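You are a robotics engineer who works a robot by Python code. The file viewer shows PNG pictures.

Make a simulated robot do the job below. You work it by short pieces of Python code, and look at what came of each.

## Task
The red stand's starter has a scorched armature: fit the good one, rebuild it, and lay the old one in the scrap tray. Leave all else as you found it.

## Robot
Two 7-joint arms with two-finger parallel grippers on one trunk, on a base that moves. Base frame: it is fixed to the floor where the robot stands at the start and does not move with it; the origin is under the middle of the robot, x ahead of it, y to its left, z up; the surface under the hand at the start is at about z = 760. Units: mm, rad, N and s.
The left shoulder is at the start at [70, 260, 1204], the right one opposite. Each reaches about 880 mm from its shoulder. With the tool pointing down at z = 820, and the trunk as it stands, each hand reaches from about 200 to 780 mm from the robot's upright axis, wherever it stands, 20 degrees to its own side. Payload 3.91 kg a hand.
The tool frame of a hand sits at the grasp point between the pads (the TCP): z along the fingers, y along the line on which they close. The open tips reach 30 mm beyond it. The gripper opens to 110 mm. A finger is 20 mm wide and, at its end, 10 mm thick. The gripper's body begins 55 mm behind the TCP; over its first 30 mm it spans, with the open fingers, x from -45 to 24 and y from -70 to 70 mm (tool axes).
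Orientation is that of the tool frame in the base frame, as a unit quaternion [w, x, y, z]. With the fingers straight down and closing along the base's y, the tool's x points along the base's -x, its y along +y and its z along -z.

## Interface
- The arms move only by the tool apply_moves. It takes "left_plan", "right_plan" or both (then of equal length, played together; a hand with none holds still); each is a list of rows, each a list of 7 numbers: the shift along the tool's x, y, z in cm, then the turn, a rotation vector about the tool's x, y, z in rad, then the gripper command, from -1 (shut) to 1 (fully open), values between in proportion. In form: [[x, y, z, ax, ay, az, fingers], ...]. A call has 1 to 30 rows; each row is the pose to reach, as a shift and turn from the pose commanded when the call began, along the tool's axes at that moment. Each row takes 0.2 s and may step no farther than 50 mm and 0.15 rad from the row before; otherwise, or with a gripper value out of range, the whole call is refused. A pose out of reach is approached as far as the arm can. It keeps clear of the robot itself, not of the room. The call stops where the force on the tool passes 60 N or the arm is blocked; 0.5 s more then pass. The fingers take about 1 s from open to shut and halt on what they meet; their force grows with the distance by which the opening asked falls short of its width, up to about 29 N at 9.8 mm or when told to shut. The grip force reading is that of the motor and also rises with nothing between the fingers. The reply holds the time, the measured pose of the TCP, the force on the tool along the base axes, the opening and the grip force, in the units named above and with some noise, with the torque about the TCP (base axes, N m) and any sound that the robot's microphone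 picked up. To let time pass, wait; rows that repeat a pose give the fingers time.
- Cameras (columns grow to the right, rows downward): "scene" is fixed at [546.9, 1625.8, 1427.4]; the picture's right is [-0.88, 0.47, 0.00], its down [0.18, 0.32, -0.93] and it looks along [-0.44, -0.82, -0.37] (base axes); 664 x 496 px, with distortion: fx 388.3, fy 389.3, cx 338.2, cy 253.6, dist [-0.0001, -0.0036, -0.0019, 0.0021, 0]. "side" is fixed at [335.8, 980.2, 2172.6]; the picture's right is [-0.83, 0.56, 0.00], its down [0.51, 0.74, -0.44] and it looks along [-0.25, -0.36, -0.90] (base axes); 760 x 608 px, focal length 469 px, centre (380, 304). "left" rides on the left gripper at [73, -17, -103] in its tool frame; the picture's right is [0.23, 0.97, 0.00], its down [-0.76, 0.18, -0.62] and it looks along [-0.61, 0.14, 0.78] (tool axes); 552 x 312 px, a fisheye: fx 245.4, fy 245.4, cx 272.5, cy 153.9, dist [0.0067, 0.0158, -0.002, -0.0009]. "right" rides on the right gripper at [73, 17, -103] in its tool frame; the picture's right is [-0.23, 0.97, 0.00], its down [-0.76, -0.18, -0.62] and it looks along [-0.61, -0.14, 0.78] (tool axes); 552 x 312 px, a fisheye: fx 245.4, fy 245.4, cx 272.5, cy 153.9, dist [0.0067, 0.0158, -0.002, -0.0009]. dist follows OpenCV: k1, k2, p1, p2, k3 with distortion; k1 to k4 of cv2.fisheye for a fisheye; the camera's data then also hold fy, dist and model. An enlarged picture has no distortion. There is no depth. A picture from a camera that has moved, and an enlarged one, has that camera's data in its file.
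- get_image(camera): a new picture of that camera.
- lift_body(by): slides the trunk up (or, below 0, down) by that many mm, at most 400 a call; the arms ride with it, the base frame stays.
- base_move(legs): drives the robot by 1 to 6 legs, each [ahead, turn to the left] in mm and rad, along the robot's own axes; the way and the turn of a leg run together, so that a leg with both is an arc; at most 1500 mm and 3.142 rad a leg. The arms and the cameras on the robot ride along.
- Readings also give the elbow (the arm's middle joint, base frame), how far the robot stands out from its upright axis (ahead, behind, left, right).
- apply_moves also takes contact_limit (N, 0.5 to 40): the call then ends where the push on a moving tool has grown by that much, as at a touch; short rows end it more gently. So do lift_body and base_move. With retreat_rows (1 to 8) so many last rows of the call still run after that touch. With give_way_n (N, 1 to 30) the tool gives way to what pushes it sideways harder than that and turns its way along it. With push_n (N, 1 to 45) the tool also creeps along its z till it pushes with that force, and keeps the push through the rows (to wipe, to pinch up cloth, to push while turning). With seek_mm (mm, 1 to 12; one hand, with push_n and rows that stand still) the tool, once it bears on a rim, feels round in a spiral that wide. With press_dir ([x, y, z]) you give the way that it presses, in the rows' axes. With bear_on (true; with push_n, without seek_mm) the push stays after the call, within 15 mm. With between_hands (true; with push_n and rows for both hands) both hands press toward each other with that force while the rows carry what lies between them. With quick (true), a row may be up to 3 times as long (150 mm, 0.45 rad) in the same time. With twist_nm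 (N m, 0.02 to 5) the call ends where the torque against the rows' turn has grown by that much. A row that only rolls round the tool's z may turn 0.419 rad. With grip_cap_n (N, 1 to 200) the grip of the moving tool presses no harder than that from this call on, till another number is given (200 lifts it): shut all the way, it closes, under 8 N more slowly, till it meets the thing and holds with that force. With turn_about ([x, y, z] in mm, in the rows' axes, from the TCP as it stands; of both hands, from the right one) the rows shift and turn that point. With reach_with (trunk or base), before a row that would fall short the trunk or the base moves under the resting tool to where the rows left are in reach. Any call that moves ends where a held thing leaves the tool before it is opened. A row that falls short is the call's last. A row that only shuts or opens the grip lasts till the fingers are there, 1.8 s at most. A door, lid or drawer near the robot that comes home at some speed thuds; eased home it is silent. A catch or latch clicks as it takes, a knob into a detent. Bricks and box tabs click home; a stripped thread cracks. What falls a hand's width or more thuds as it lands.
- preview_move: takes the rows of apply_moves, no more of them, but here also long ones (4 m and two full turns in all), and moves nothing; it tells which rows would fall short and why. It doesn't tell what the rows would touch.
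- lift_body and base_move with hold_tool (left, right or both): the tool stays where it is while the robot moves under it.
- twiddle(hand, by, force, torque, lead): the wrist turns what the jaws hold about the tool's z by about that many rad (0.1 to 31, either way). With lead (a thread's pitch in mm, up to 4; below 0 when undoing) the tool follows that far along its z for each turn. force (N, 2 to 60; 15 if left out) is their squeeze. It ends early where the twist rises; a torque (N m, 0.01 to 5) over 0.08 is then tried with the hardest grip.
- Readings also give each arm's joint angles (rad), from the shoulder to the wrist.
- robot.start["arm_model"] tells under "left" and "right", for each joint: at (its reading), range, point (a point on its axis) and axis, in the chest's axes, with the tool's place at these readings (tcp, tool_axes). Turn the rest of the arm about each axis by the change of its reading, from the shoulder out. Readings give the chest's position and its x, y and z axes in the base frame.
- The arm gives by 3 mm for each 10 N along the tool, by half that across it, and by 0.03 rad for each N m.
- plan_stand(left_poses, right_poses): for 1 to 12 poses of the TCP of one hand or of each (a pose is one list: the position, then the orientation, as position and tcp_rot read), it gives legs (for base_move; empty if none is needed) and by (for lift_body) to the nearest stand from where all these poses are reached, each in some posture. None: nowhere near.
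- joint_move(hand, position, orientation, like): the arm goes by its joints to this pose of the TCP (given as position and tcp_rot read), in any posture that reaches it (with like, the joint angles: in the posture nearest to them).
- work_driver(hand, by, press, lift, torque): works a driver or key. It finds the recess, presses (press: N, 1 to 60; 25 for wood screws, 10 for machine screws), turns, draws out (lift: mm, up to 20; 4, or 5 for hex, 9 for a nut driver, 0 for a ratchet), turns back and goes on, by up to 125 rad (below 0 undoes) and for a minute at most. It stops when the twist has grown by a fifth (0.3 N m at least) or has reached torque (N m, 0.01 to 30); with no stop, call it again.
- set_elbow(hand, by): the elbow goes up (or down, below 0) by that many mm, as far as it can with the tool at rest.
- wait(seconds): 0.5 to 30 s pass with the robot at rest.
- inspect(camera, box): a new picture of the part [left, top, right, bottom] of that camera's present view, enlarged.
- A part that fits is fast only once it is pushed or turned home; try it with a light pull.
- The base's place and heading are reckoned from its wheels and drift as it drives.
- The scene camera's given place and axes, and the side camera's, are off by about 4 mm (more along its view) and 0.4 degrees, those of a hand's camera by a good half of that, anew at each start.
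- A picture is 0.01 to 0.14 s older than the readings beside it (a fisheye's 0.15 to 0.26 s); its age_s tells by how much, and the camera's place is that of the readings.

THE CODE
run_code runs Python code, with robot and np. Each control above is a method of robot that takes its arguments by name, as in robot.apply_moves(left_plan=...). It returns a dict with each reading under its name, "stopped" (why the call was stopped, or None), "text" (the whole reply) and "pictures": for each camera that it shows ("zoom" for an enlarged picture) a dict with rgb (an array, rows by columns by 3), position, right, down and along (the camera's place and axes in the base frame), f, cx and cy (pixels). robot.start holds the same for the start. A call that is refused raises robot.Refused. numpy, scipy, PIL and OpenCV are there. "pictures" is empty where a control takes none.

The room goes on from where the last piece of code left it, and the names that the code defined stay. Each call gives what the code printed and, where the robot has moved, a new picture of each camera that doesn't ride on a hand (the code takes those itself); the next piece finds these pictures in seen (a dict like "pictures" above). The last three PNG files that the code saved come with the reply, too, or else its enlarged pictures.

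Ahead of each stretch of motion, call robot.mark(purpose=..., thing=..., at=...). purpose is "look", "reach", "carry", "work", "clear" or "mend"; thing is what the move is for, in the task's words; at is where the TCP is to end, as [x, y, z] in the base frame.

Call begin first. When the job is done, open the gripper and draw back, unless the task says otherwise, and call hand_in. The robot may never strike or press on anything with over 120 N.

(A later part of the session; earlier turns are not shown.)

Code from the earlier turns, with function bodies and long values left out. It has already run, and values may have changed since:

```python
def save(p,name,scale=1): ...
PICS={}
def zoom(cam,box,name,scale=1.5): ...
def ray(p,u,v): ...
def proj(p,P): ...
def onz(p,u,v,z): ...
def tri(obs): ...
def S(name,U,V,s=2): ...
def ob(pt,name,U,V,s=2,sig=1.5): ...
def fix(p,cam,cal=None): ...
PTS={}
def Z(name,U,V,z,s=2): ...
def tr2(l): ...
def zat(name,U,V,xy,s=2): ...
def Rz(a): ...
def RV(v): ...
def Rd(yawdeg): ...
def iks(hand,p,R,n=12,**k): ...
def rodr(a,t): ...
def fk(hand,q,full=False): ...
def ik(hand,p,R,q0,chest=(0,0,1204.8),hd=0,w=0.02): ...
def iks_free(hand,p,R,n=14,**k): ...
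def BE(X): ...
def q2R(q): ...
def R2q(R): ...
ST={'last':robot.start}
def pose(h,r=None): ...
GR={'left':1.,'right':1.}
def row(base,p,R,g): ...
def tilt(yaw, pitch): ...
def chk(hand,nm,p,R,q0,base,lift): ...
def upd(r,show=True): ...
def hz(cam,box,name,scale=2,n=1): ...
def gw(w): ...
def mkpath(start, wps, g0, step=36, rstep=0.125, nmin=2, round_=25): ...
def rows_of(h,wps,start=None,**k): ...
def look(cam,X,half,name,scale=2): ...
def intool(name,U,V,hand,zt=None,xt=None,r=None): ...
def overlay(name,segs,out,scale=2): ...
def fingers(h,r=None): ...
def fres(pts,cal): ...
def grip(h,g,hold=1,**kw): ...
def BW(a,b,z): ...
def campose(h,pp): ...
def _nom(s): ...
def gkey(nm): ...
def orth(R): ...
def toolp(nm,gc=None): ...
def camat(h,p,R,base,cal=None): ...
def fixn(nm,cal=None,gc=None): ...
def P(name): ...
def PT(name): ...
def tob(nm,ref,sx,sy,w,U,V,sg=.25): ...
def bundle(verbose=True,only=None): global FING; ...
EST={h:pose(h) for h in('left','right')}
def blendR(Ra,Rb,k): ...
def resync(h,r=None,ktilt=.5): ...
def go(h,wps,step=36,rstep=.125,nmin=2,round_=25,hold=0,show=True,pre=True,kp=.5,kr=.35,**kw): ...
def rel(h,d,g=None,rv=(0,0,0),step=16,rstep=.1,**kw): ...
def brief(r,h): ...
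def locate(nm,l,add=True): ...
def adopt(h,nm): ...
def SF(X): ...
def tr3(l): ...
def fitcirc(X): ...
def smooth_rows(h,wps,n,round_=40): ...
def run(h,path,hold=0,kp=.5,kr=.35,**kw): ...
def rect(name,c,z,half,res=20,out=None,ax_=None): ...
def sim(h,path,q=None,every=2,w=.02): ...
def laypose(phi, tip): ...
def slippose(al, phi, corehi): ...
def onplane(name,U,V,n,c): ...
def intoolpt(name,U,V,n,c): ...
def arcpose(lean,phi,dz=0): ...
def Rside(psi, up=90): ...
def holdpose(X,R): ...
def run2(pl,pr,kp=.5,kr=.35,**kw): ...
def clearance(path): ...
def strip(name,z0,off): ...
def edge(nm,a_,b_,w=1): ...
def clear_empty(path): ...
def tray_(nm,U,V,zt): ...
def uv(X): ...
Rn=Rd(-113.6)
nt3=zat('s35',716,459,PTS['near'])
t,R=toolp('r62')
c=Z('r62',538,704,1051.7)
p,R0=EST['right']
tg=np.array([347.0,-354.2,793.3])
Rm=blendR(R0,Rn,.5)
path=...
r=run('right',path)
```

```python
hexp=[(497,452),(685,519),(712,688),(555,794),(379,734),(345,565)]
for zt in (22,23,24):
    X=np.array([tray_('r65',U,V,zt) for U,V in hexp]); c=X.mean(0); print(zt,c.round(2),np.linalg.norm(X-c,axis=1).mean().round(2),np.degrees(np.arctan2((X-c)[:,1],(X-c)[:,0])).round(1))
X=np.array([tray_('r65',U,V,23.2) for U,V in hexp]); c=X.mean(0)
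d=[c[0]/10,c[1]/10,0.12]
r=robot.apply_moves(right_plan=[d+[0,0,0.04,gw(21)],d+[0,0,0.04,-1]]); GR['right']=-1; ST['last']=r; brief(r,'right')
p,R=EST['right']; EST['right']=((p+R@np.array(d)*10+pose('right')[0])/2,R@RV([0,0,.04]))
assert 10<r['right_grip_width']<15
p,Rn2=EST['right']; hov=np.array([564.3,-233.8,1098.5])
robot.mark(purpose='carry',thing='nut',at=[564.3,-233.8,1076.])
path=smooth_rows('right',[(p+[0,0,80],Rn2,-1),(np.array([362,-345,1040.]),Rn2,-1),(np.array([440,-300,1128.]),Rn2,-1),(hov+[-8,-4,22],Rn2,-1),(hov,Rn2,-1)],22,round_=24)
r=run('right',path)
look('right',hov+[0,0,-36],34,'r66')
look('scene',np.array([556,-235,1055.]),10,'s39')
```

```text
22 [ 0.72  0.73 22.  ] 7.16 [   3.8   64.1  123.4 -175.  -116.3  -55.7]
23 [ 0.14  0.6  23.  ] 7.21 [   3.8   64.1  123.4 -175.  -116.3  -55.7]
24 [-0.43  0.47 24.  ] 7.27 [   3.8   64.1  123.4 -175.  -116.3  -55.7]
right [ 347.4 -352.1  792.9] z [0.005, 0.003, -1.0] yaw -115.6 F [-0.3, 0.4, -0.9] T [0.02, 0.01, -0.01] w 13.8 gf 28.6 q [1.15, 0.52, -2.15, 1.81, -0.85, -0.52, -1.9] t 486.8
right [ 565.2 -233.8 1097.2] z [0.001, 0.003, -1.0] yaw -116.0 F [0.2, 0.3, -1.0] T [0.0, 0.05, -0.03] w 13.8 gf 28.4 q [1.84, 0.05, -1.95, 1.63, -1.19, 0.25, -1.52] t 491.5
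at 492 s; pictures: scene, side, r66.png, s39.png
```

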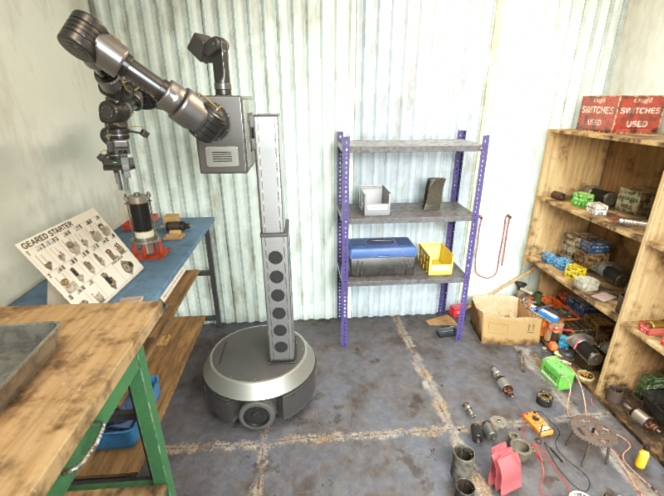

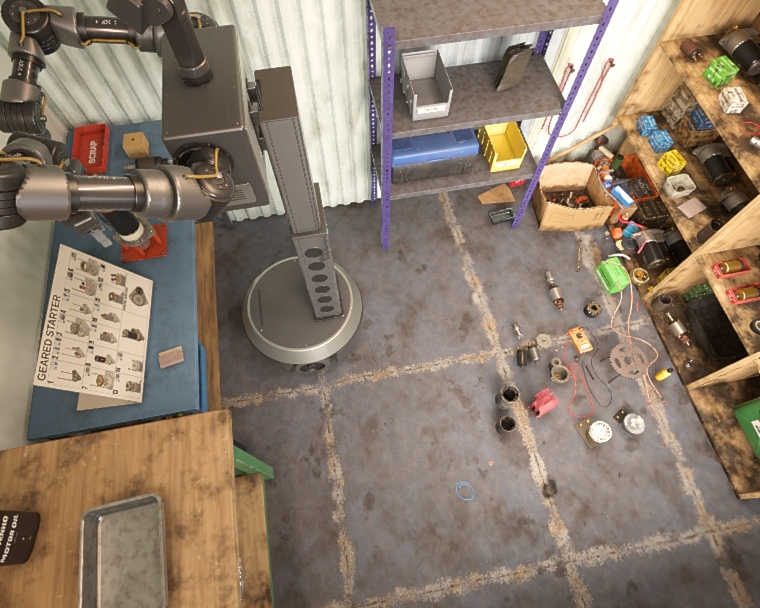

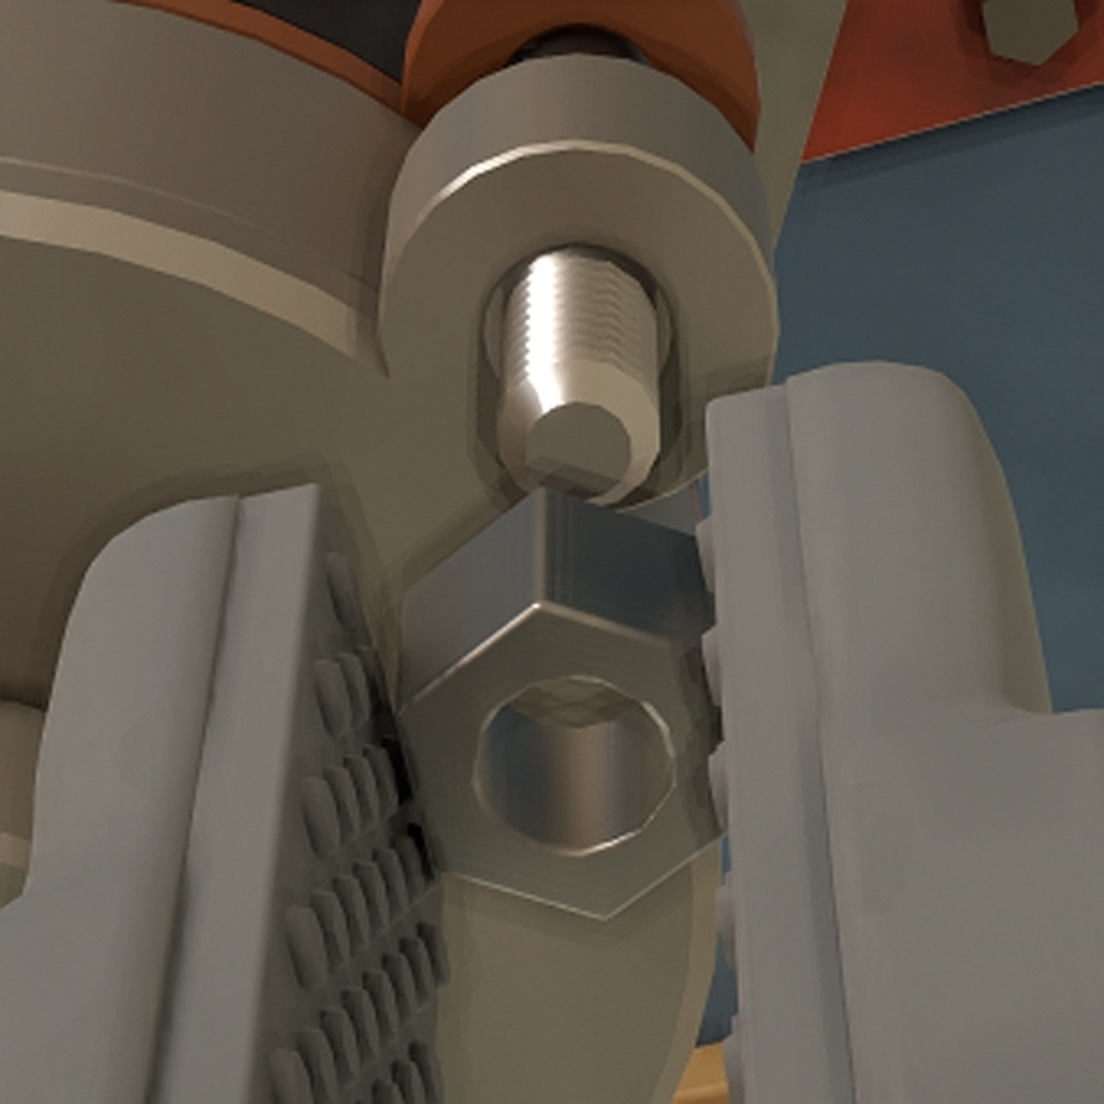

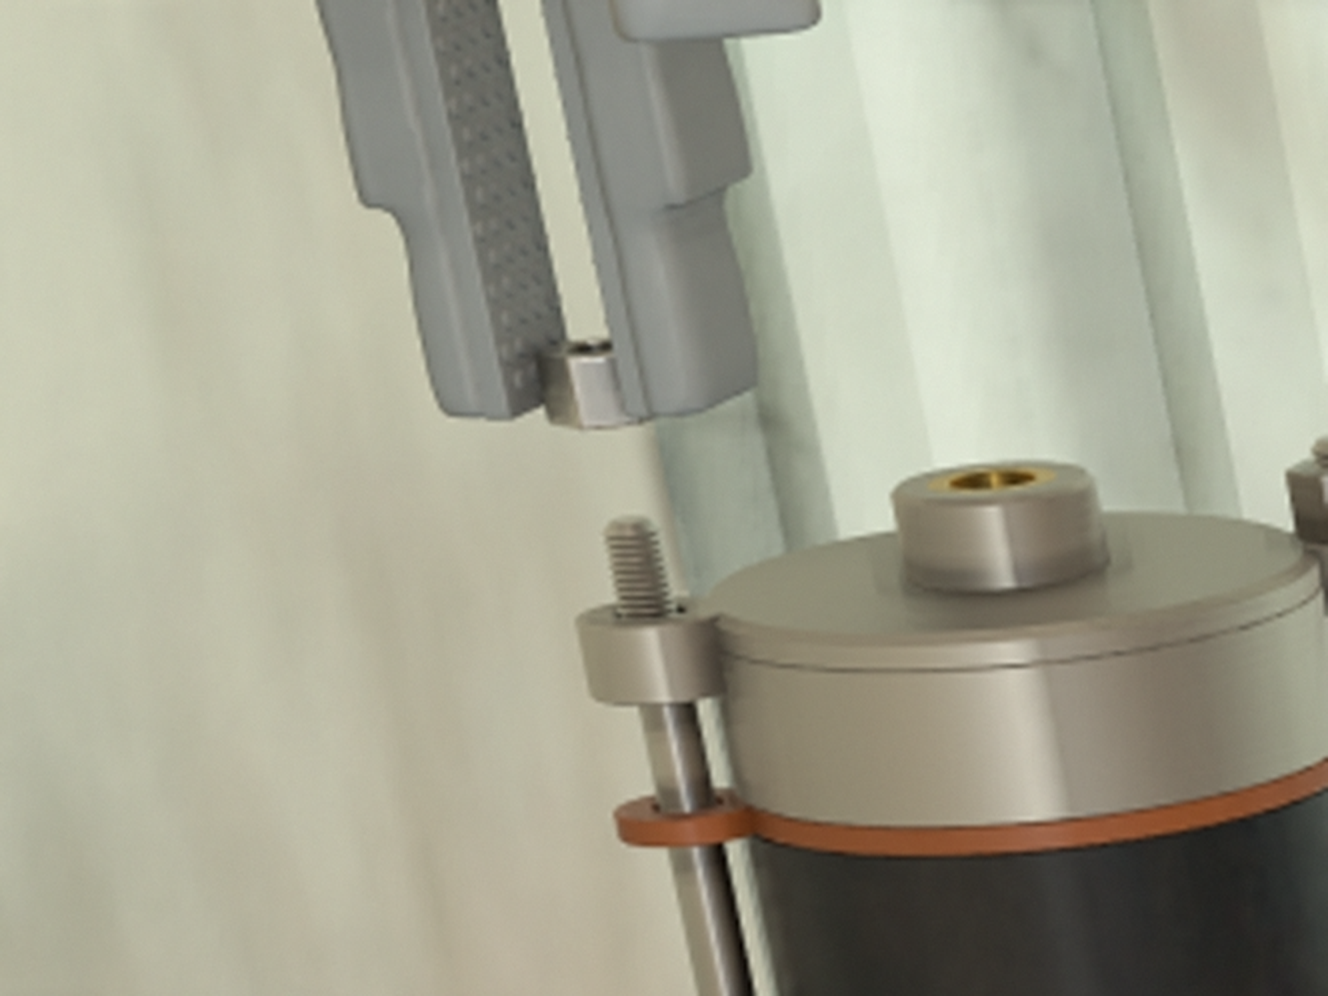

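```python
nt=zat('s39',589,347,PTS['far']); sd=zat('s39',629,521,PTS['far']); print('nut top',nt,'stud',sd)
s0=Z('r66',578,447,sd[0]); m0=(Z('r66',539,603,nt[0])+Z('r66',605,921,nt[0]))/2
hole=np.array([Z('r66',U,V,nt[0]) for U,V in[(473,770),(483,725),(520,688),(572,675),(622,686),(662,720),(677,770),(660,818),(620,847),(575,856),(520,843),(488,812)]]); ch=fitcirc(hole); print(ch,m0)
off=(m0[:2]+ch[0])/2-s0[:2]; print('nut-stud',off); t,R=toolp('r66'); print('nut in tool',R.T@(m0-t))
k0=Z('r66',388,376,1039.3); e0=fitcirc([Z('r66',U,V,1039.3) for U,V in[(379,320),(400,250),(445,190),(510,153),(575,141),(640,150),(700,185),(755,250),(778,330)]]); print(e0)
p,R=EST['right']; tg=p+np.r_[-off,0]+[-.2,0,0]
path=[(tg+[0,0,-z],R,-1) for z in(2,6,10,11.5)]
r=run('right',path,contact_limit=3)
look('right',EST['right'][0]+[0,0,-34],26,'r67')
look('scene',np.array([556,-235,1055.]),10,'s40')
```

```text
nut top (np.float64(1075.9), 0.6) stud (np.float64(1051.7), 0.0)
(array([ 564.31, -235.78]), np.float64(4.1), np.float64(0.07)) [ 564.27 -235.71 1075.9 ]
nut-stud [-1.26 -1.31]
nut in tool [-0.78  0.17 21.37]
(array([ 565.3 , -234.71]), np.float64(9.28), np.float64(0.12))
right [ 566.  -232.9 1087. ] z [0.001, 0.003, -1.0] yaw -116.1 F [-1.1, -0.4, -0.7] T [-0.01, -0.01, -0.01] w 13.8 gf 29.1 q [1.82, 0.04, -1.96, 1.62, -1.18, 0.23, -1.52] t 492.7
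at 493 s; pictures: scene, side, r67.png, s40.png
```

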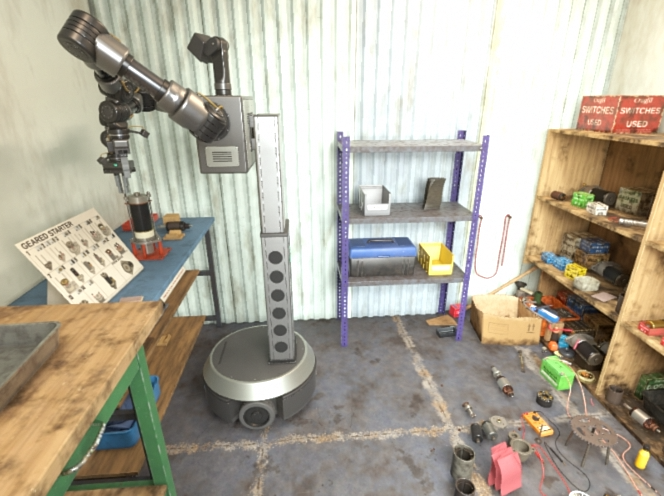

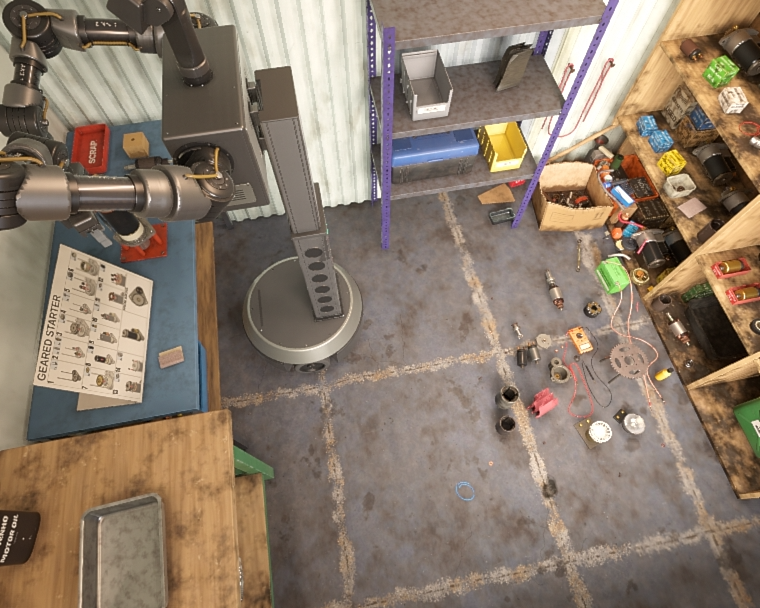

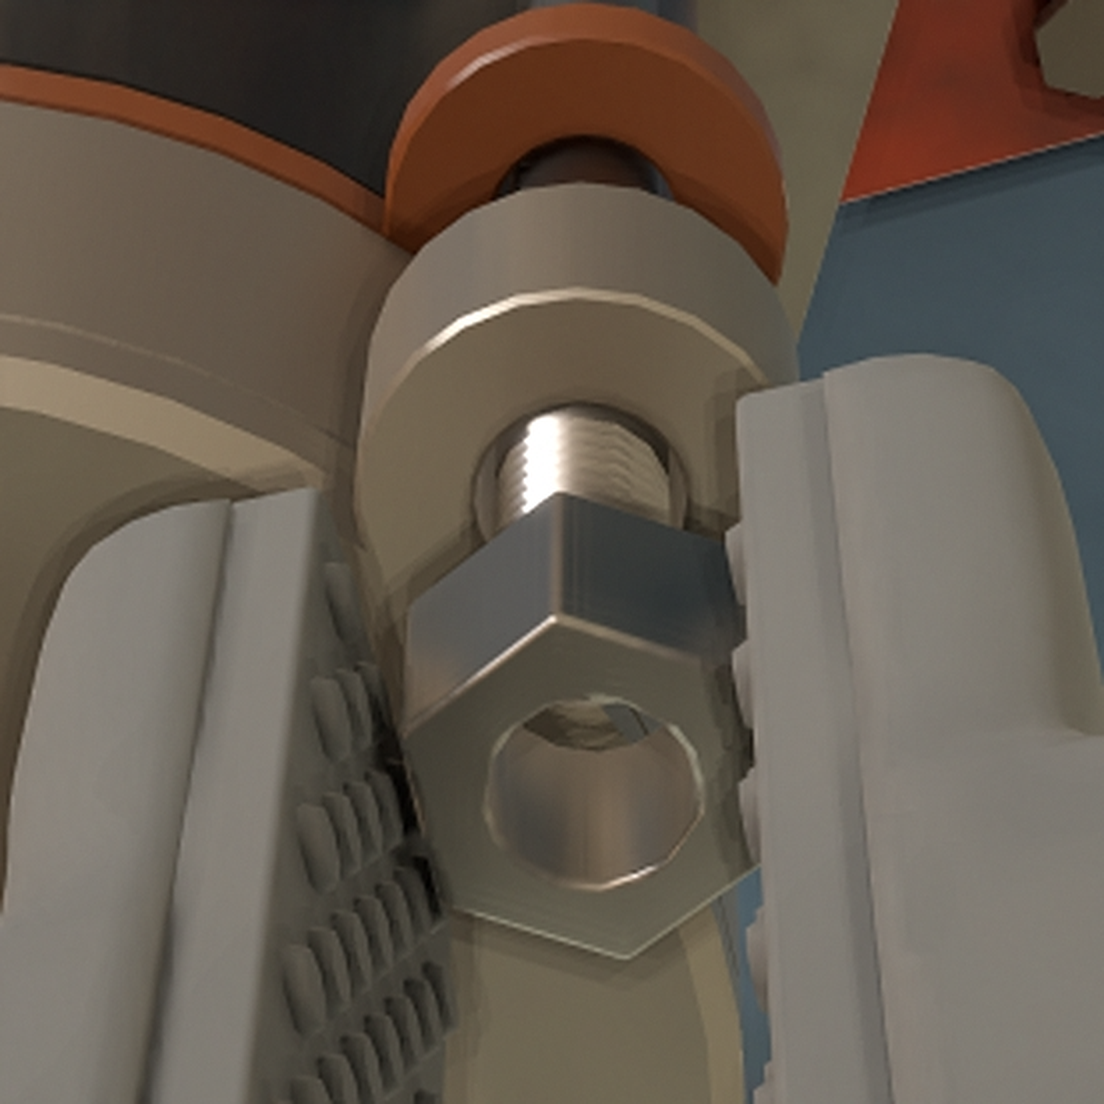

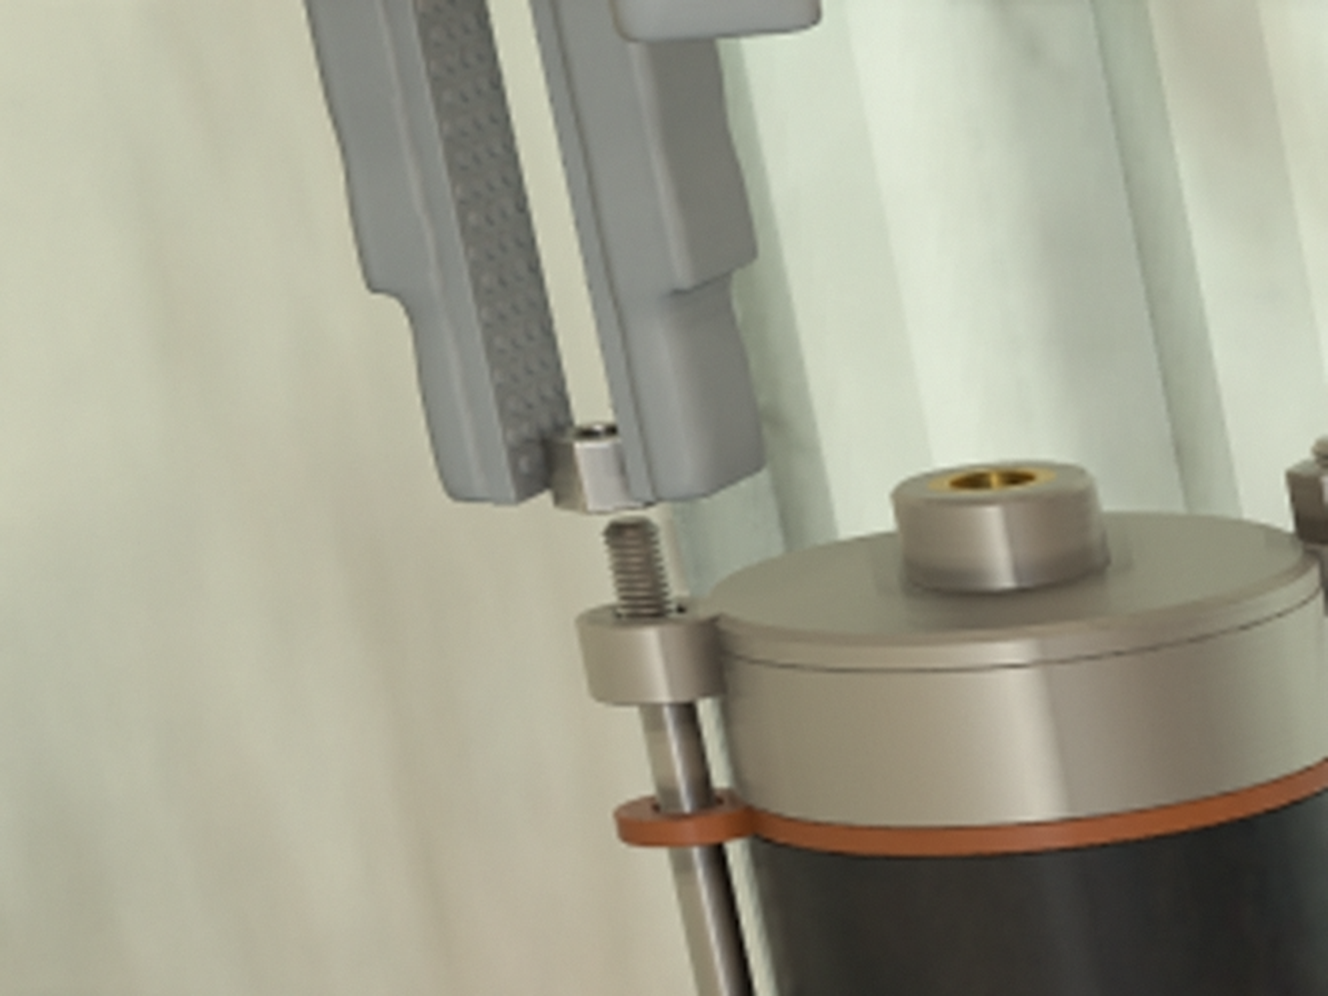

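```python
nt2=zat('s40',603,430,PTS['far']); print(nt2,zat('s40',629,521,PTS['far']),'corner',zat('s40',592,512,PTS['far']),zat('s39',583,428,PTS['far']))
m1=(Z('r67',556,616,nt2[0])+Z('r67',626,961,nt2[0]))/2
e1=fitcirc([Z('r67',U,V,1039.3) for U,V in[(356,490),(385,405),(430,345),(505,299),(580,286),(650,296),(715,333),(770,387)]]); print(e1)
t,R=toolp('r67'); print('nut in tool',R.T@(m1-t))
print('nut-stud',(m1[:2]-e1[0])+(e0[0]-s0[:2]))
# stud silhouette: lateral offset seen from the hand camera
for U,V in[(583,470),(584,515)]:
    o,d=ray(P('r67'),(U+.5)/2-.5,(V+.5)/2-.5); n=np.array([-d[1],d[0]])/np.linalg.norm(d[:2]); print('lateral nut-stud',(m1[:2]-o[:2])@n,n)
```

```text
(np.float64(1064.5), 0.9) (np.float64(1051.7), 0.0) corner (np.float64(1053.4), 4.3) (np.float64(1065.0), 3.3)
(array([ 564.4 , -236.14]), np.float64(9.2), np.float64(0.19))
nut in tool [-1.39 -0.01 22.48]
nut-stud [0.69 0.01]
lateral nut-stud 0.4499279834529444 [ 0.77 -0.64]
lateral nut-stud 0.3908927094788262 [ 0.77 -0.64]
at 493 s; pictures: none, as the robot has not moved
```

```python
p,R=EST['right']; tg=p+np.array([-0.8,-0.1,0])
path=[(tg+[0,0,-z],R,-1) for z in(0.3,1.3,2.5,4,6,8,9.5,11,12.5,14)]
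r=run('right',path,contact_limit=4)
look('right',EST['right'][0]+[0,0,-30],26,'r68')
look('scene',np.array([556,-235,1055.]),10,'s41')
```

```text
right [ 564.2 -233.4 1075.8] z [0.002, 0.001, -1.0] yaw -116.1 F [-1.0, 0.0, 1.0] T [-0.01, 0.02, -0.02] w 13.8 gf 28.6 q [1.8, 0.04, -1.97, 1.61, -1.17, 0.21, -1.53] t 495.1
   >> stopped in row 10 (right hand): the force on the tool changed by as much as was asked; the commanded pose now lies on the row's line, as far along as the tool got |
at 495 s; pictures: scene, side, r68.png, s41.png
```

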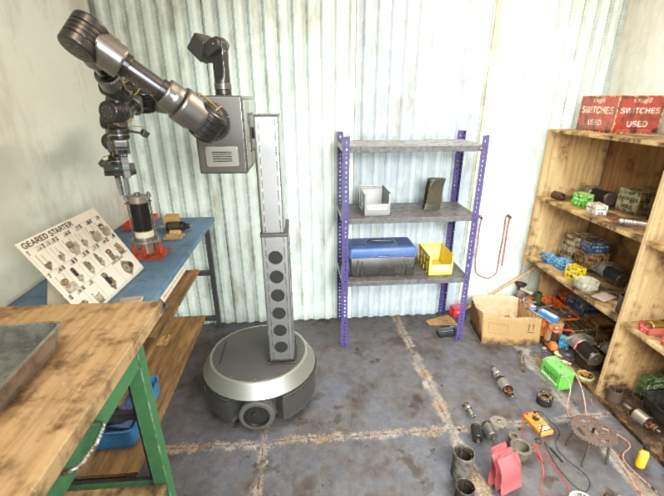

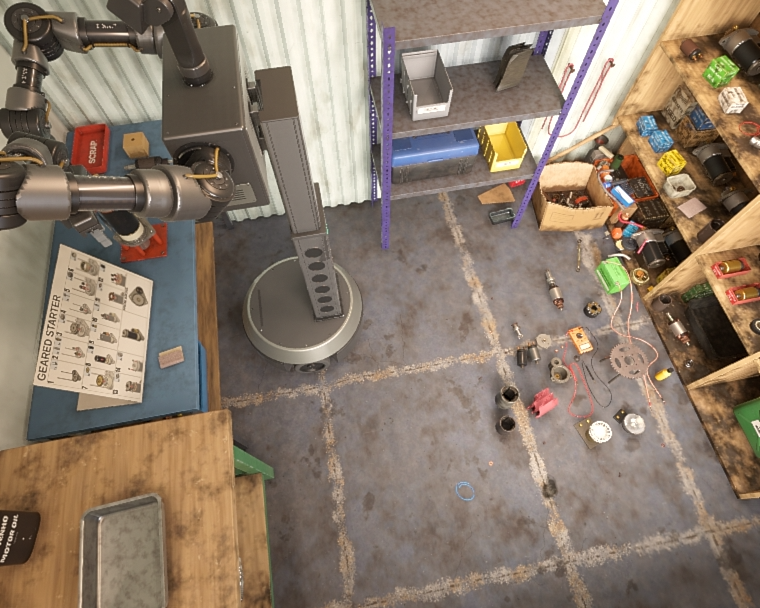

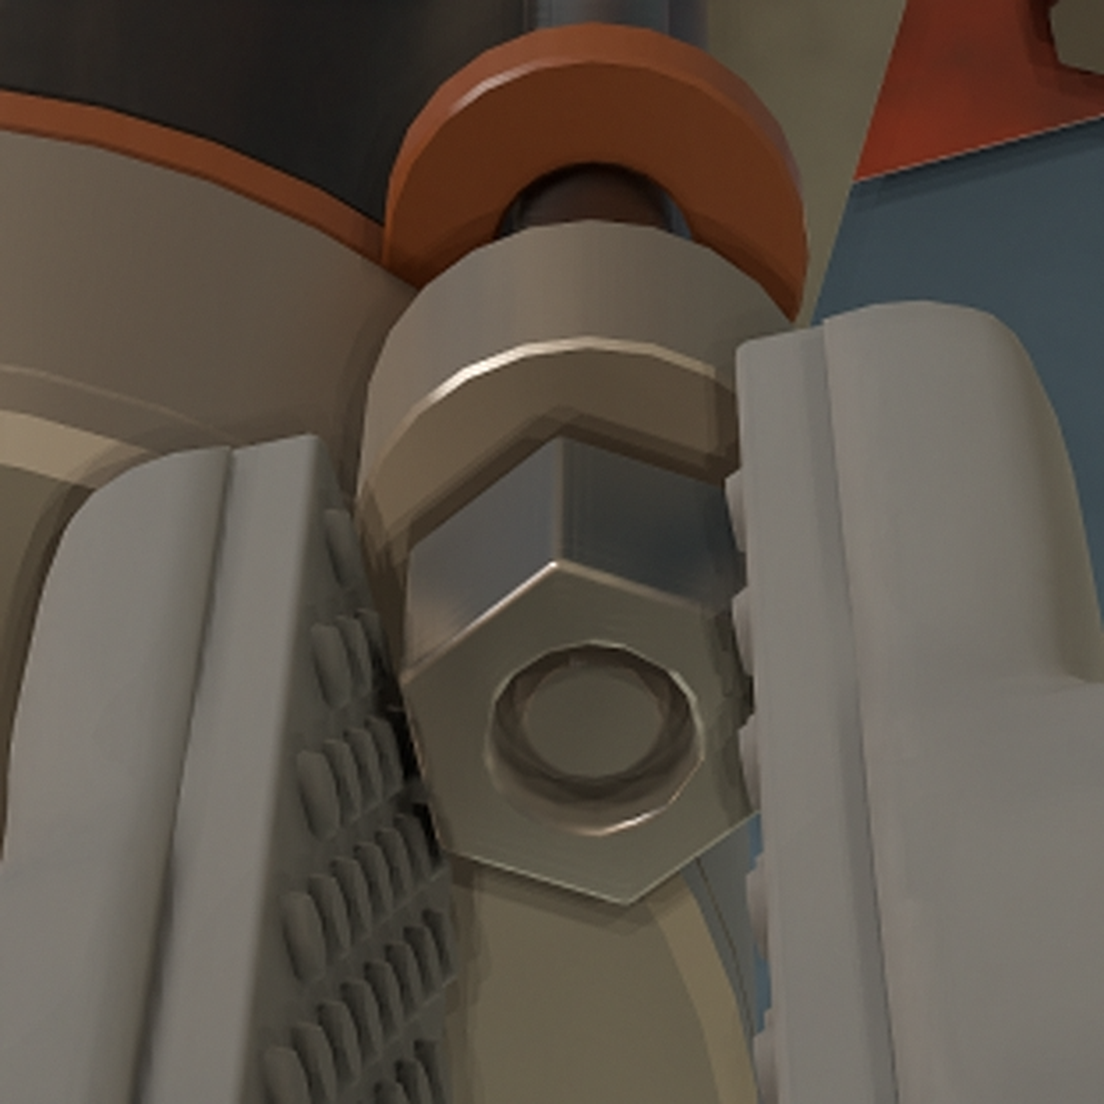

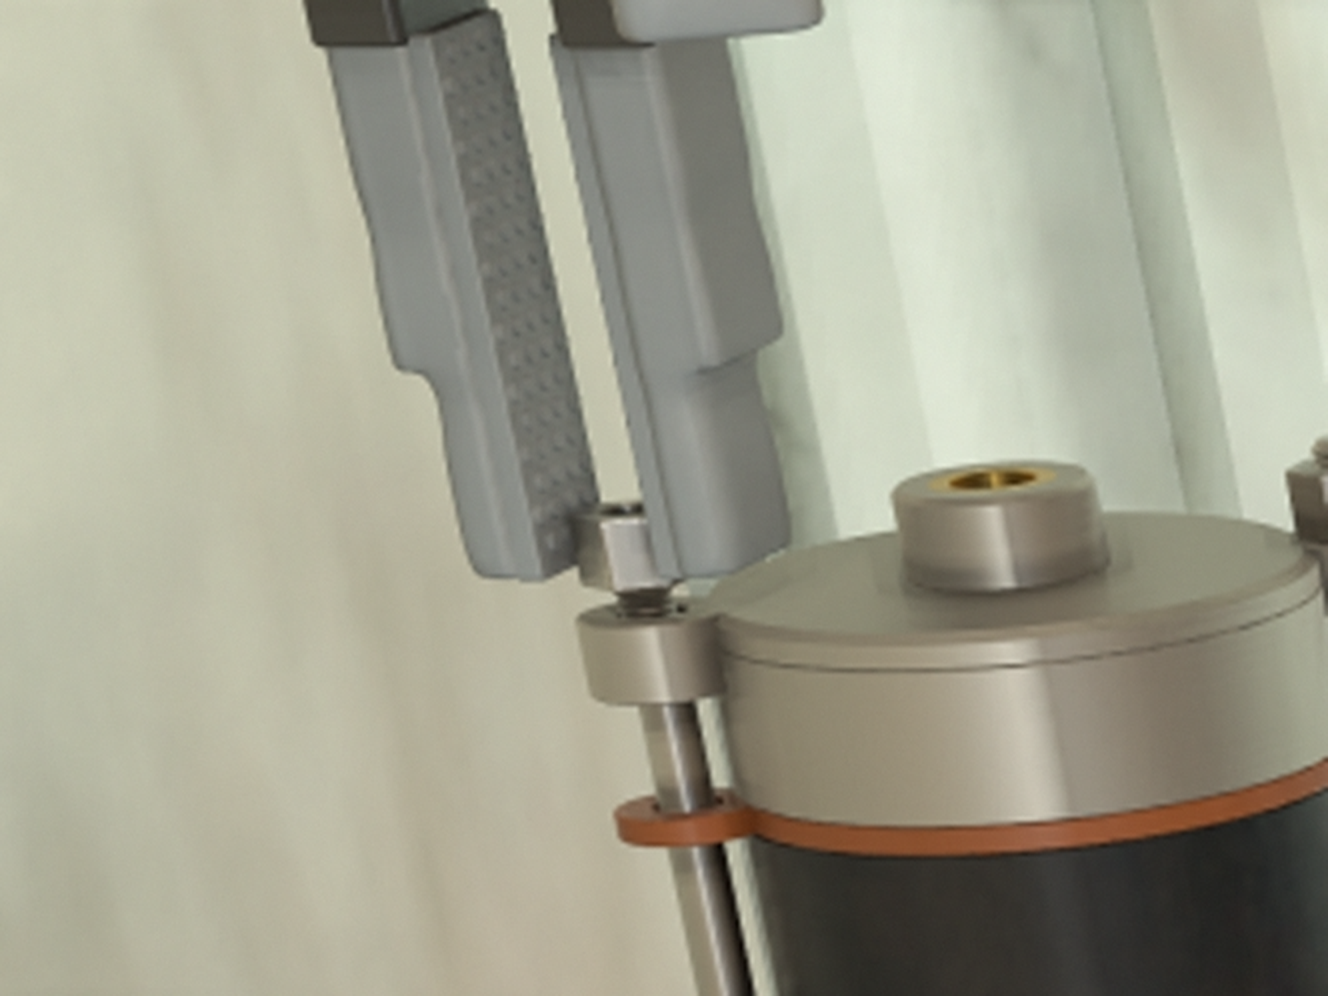

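```python
print('nut top',zat('s41',625,510,PTS['far']))
robot.mark(purpose='work',thing='nut',at=[564.,-234.5,1070.])
r=robot.apply_moves(right_plan=[[0,0,0,0,0,0,gw(21)],[-0.11,0,0.08,0,0,0,gw(21)]]); ST['last']=r; brief(r,'right')
r=robot.twiddle(hand='right',by=28,force=20,torque=0.45,lead=1.25); ST['last']=r; brief(r,'right'); resync('right'); GR['right']=gw(r['right_grip_width'])
look('right',np.array([563.9,-234.9,1047.]),30,'r69')
look('scene',np.array([556,-235,1055.]),10,'s42')
```

```text
nut top (np.float64(1053.3), 0.2)
right [ 565.7 -234.7 1076.2] z [0.002, 0.001, -1.0] yaw -116.1 F [0.1, 0.3, -0.1] T [0.01, 0.0, -0.03] w 20.9 gf 0.0 q [1.8, 0.04, -1.97, 1.61, -1.17, 0.21, -1.53] t 496.1
right [ 565.6 -234.5 1070.7] z [-0.012, -0.01, -1.0] yaw 3.6 F [0.1, -0.2, -0.2] T [0.02, 0.02, -0.04] w 23.1 gf 0.0 q [1.61, 0.07, -1.68, 1.54, -1.48, 0.05, 2.57] t 561.1
   >> None | fingers rolled: 23.038 | strokes: 8
at 561 s; pictures: scene, side, r69.png, s42.png
```

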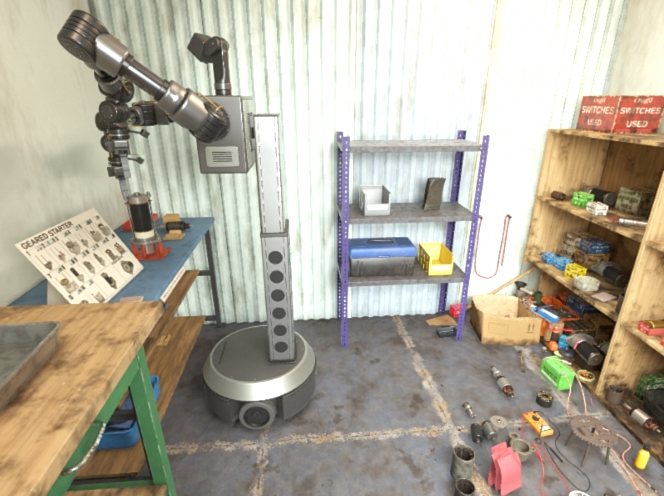

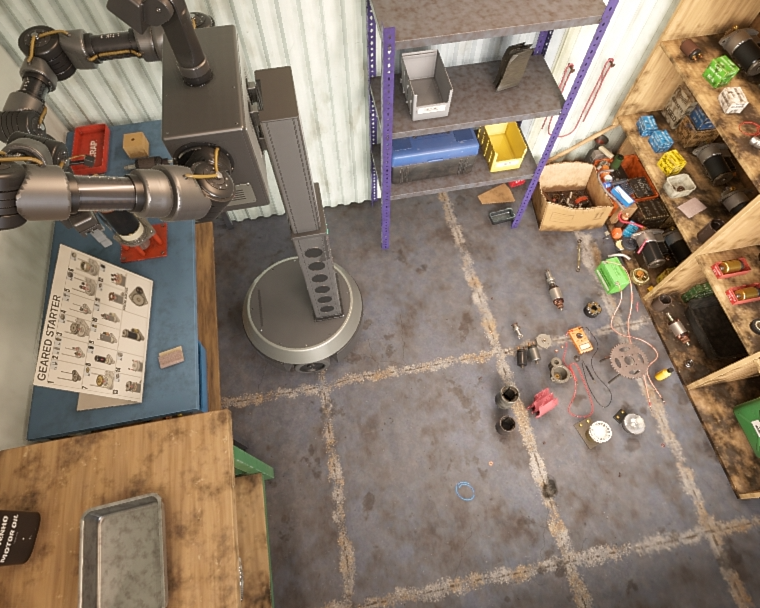

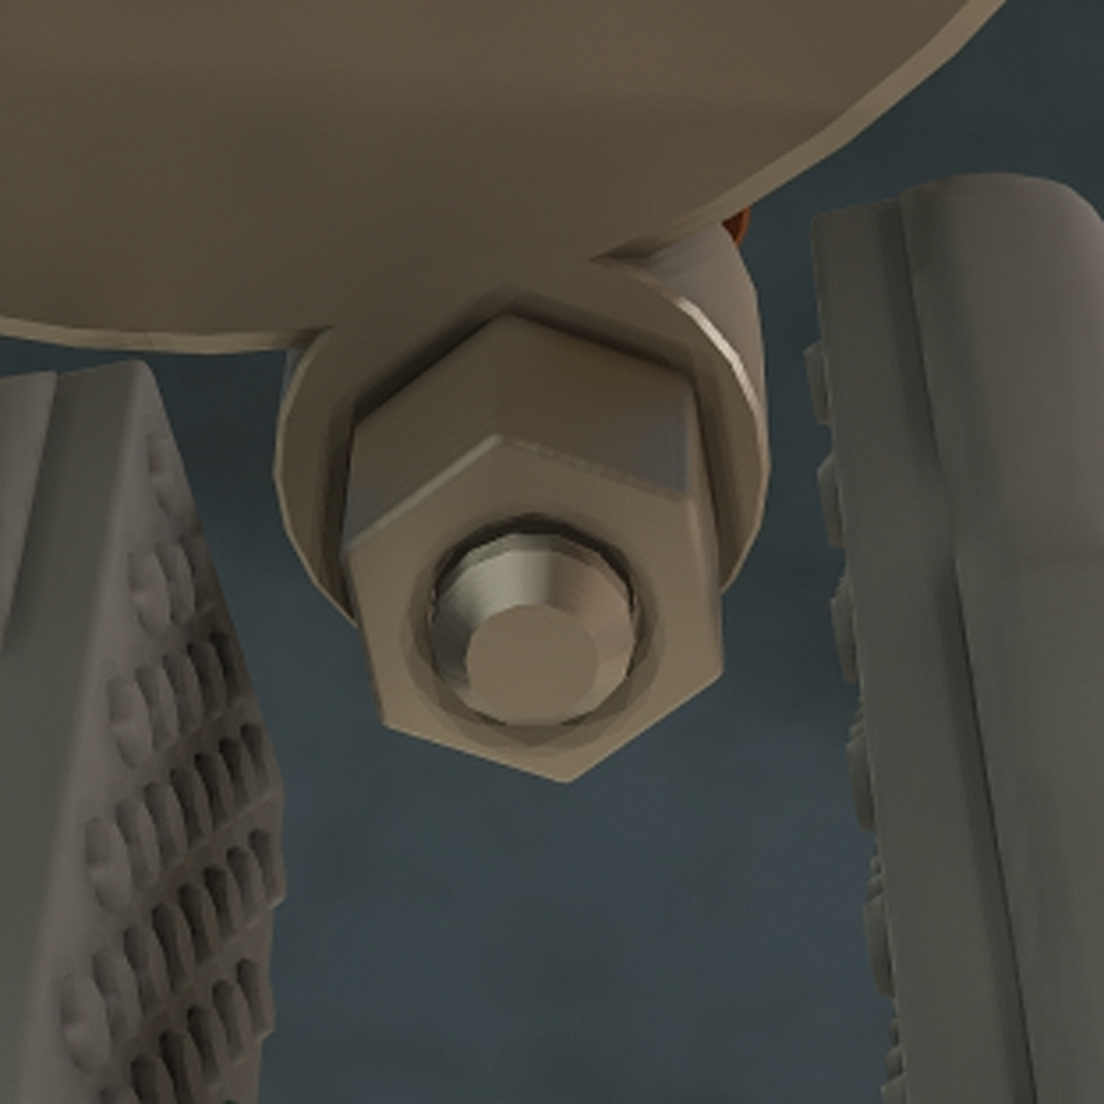

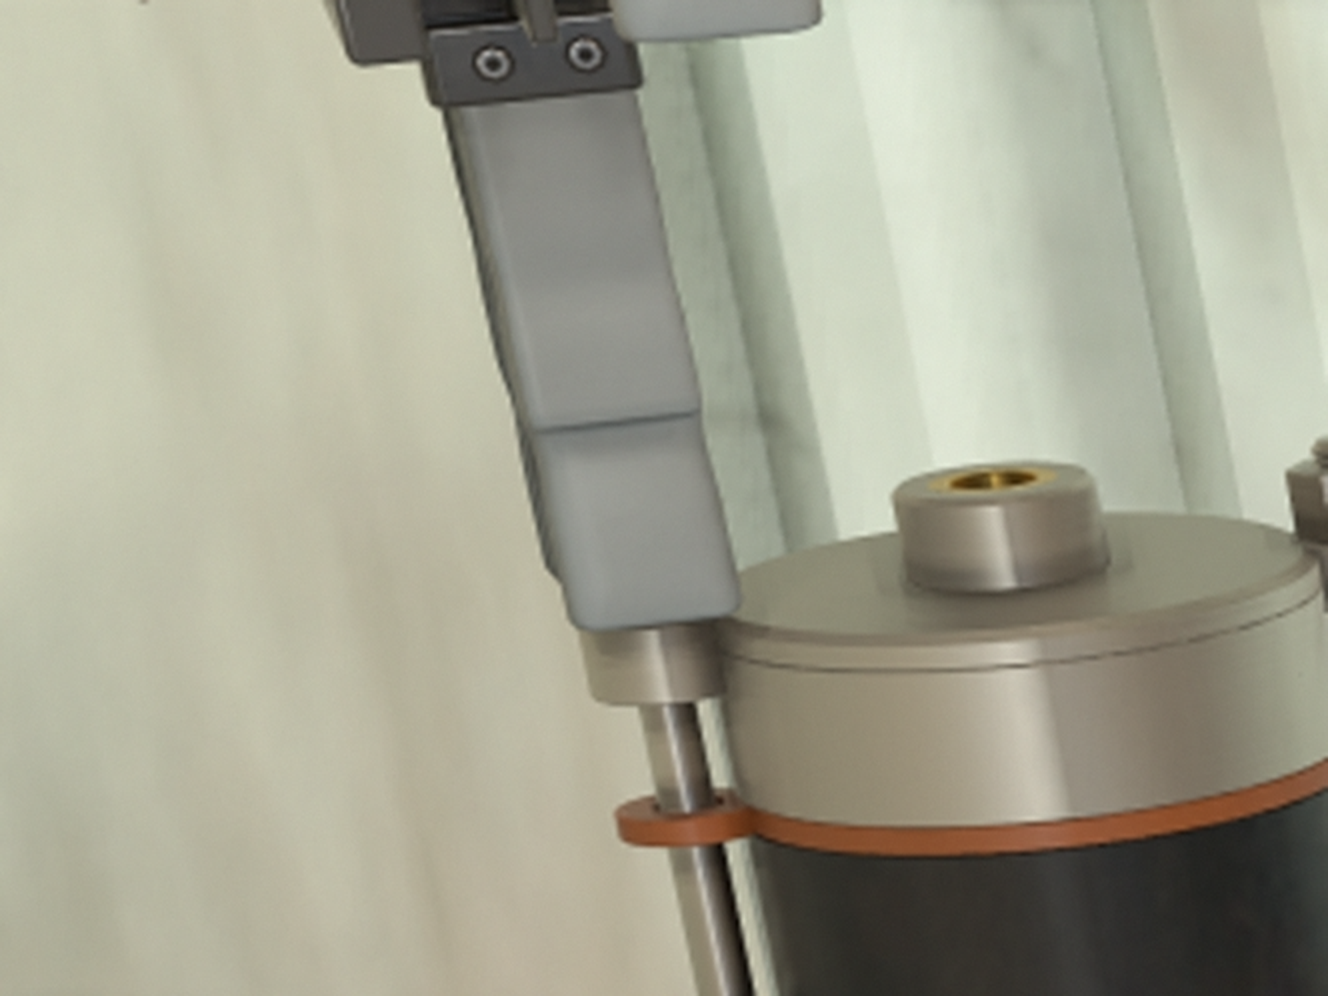

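```python
r=robot.twiddle(hand='right',by=8,force=20,torque=0.45,lead=1.25); ST['last']=r; brief(r,'right'); resync('right'); GR['right']=gw(r['right_grip_width'])
look('right',np.array([563.9,-234.9,1047.]),30,'r70')
look('scene',np.array([519,-240,1030.]),20,'s43')
save(PICS['r9'],'r9.png',2)
```

```text
right [ 565.5 -234.9 1070.7] z [-0.01, -0.006, -1.0] yaw 3.5 F [0.9, 0.1, -0.6] T [-0.01, 0.01, 0.0] w 23.5 gf 0.1 q [1.63, 0.08, -1.7, 1.55, -1.45, 0.07, 2.57] t 593.5
   >> it turns too hard, or the strokes slip, at about 0.23 N m | fingers rolled: 5.585 | strokes: 4
at 594 s; pictures: scene, side, r70.png, s43.png, r9.png
```

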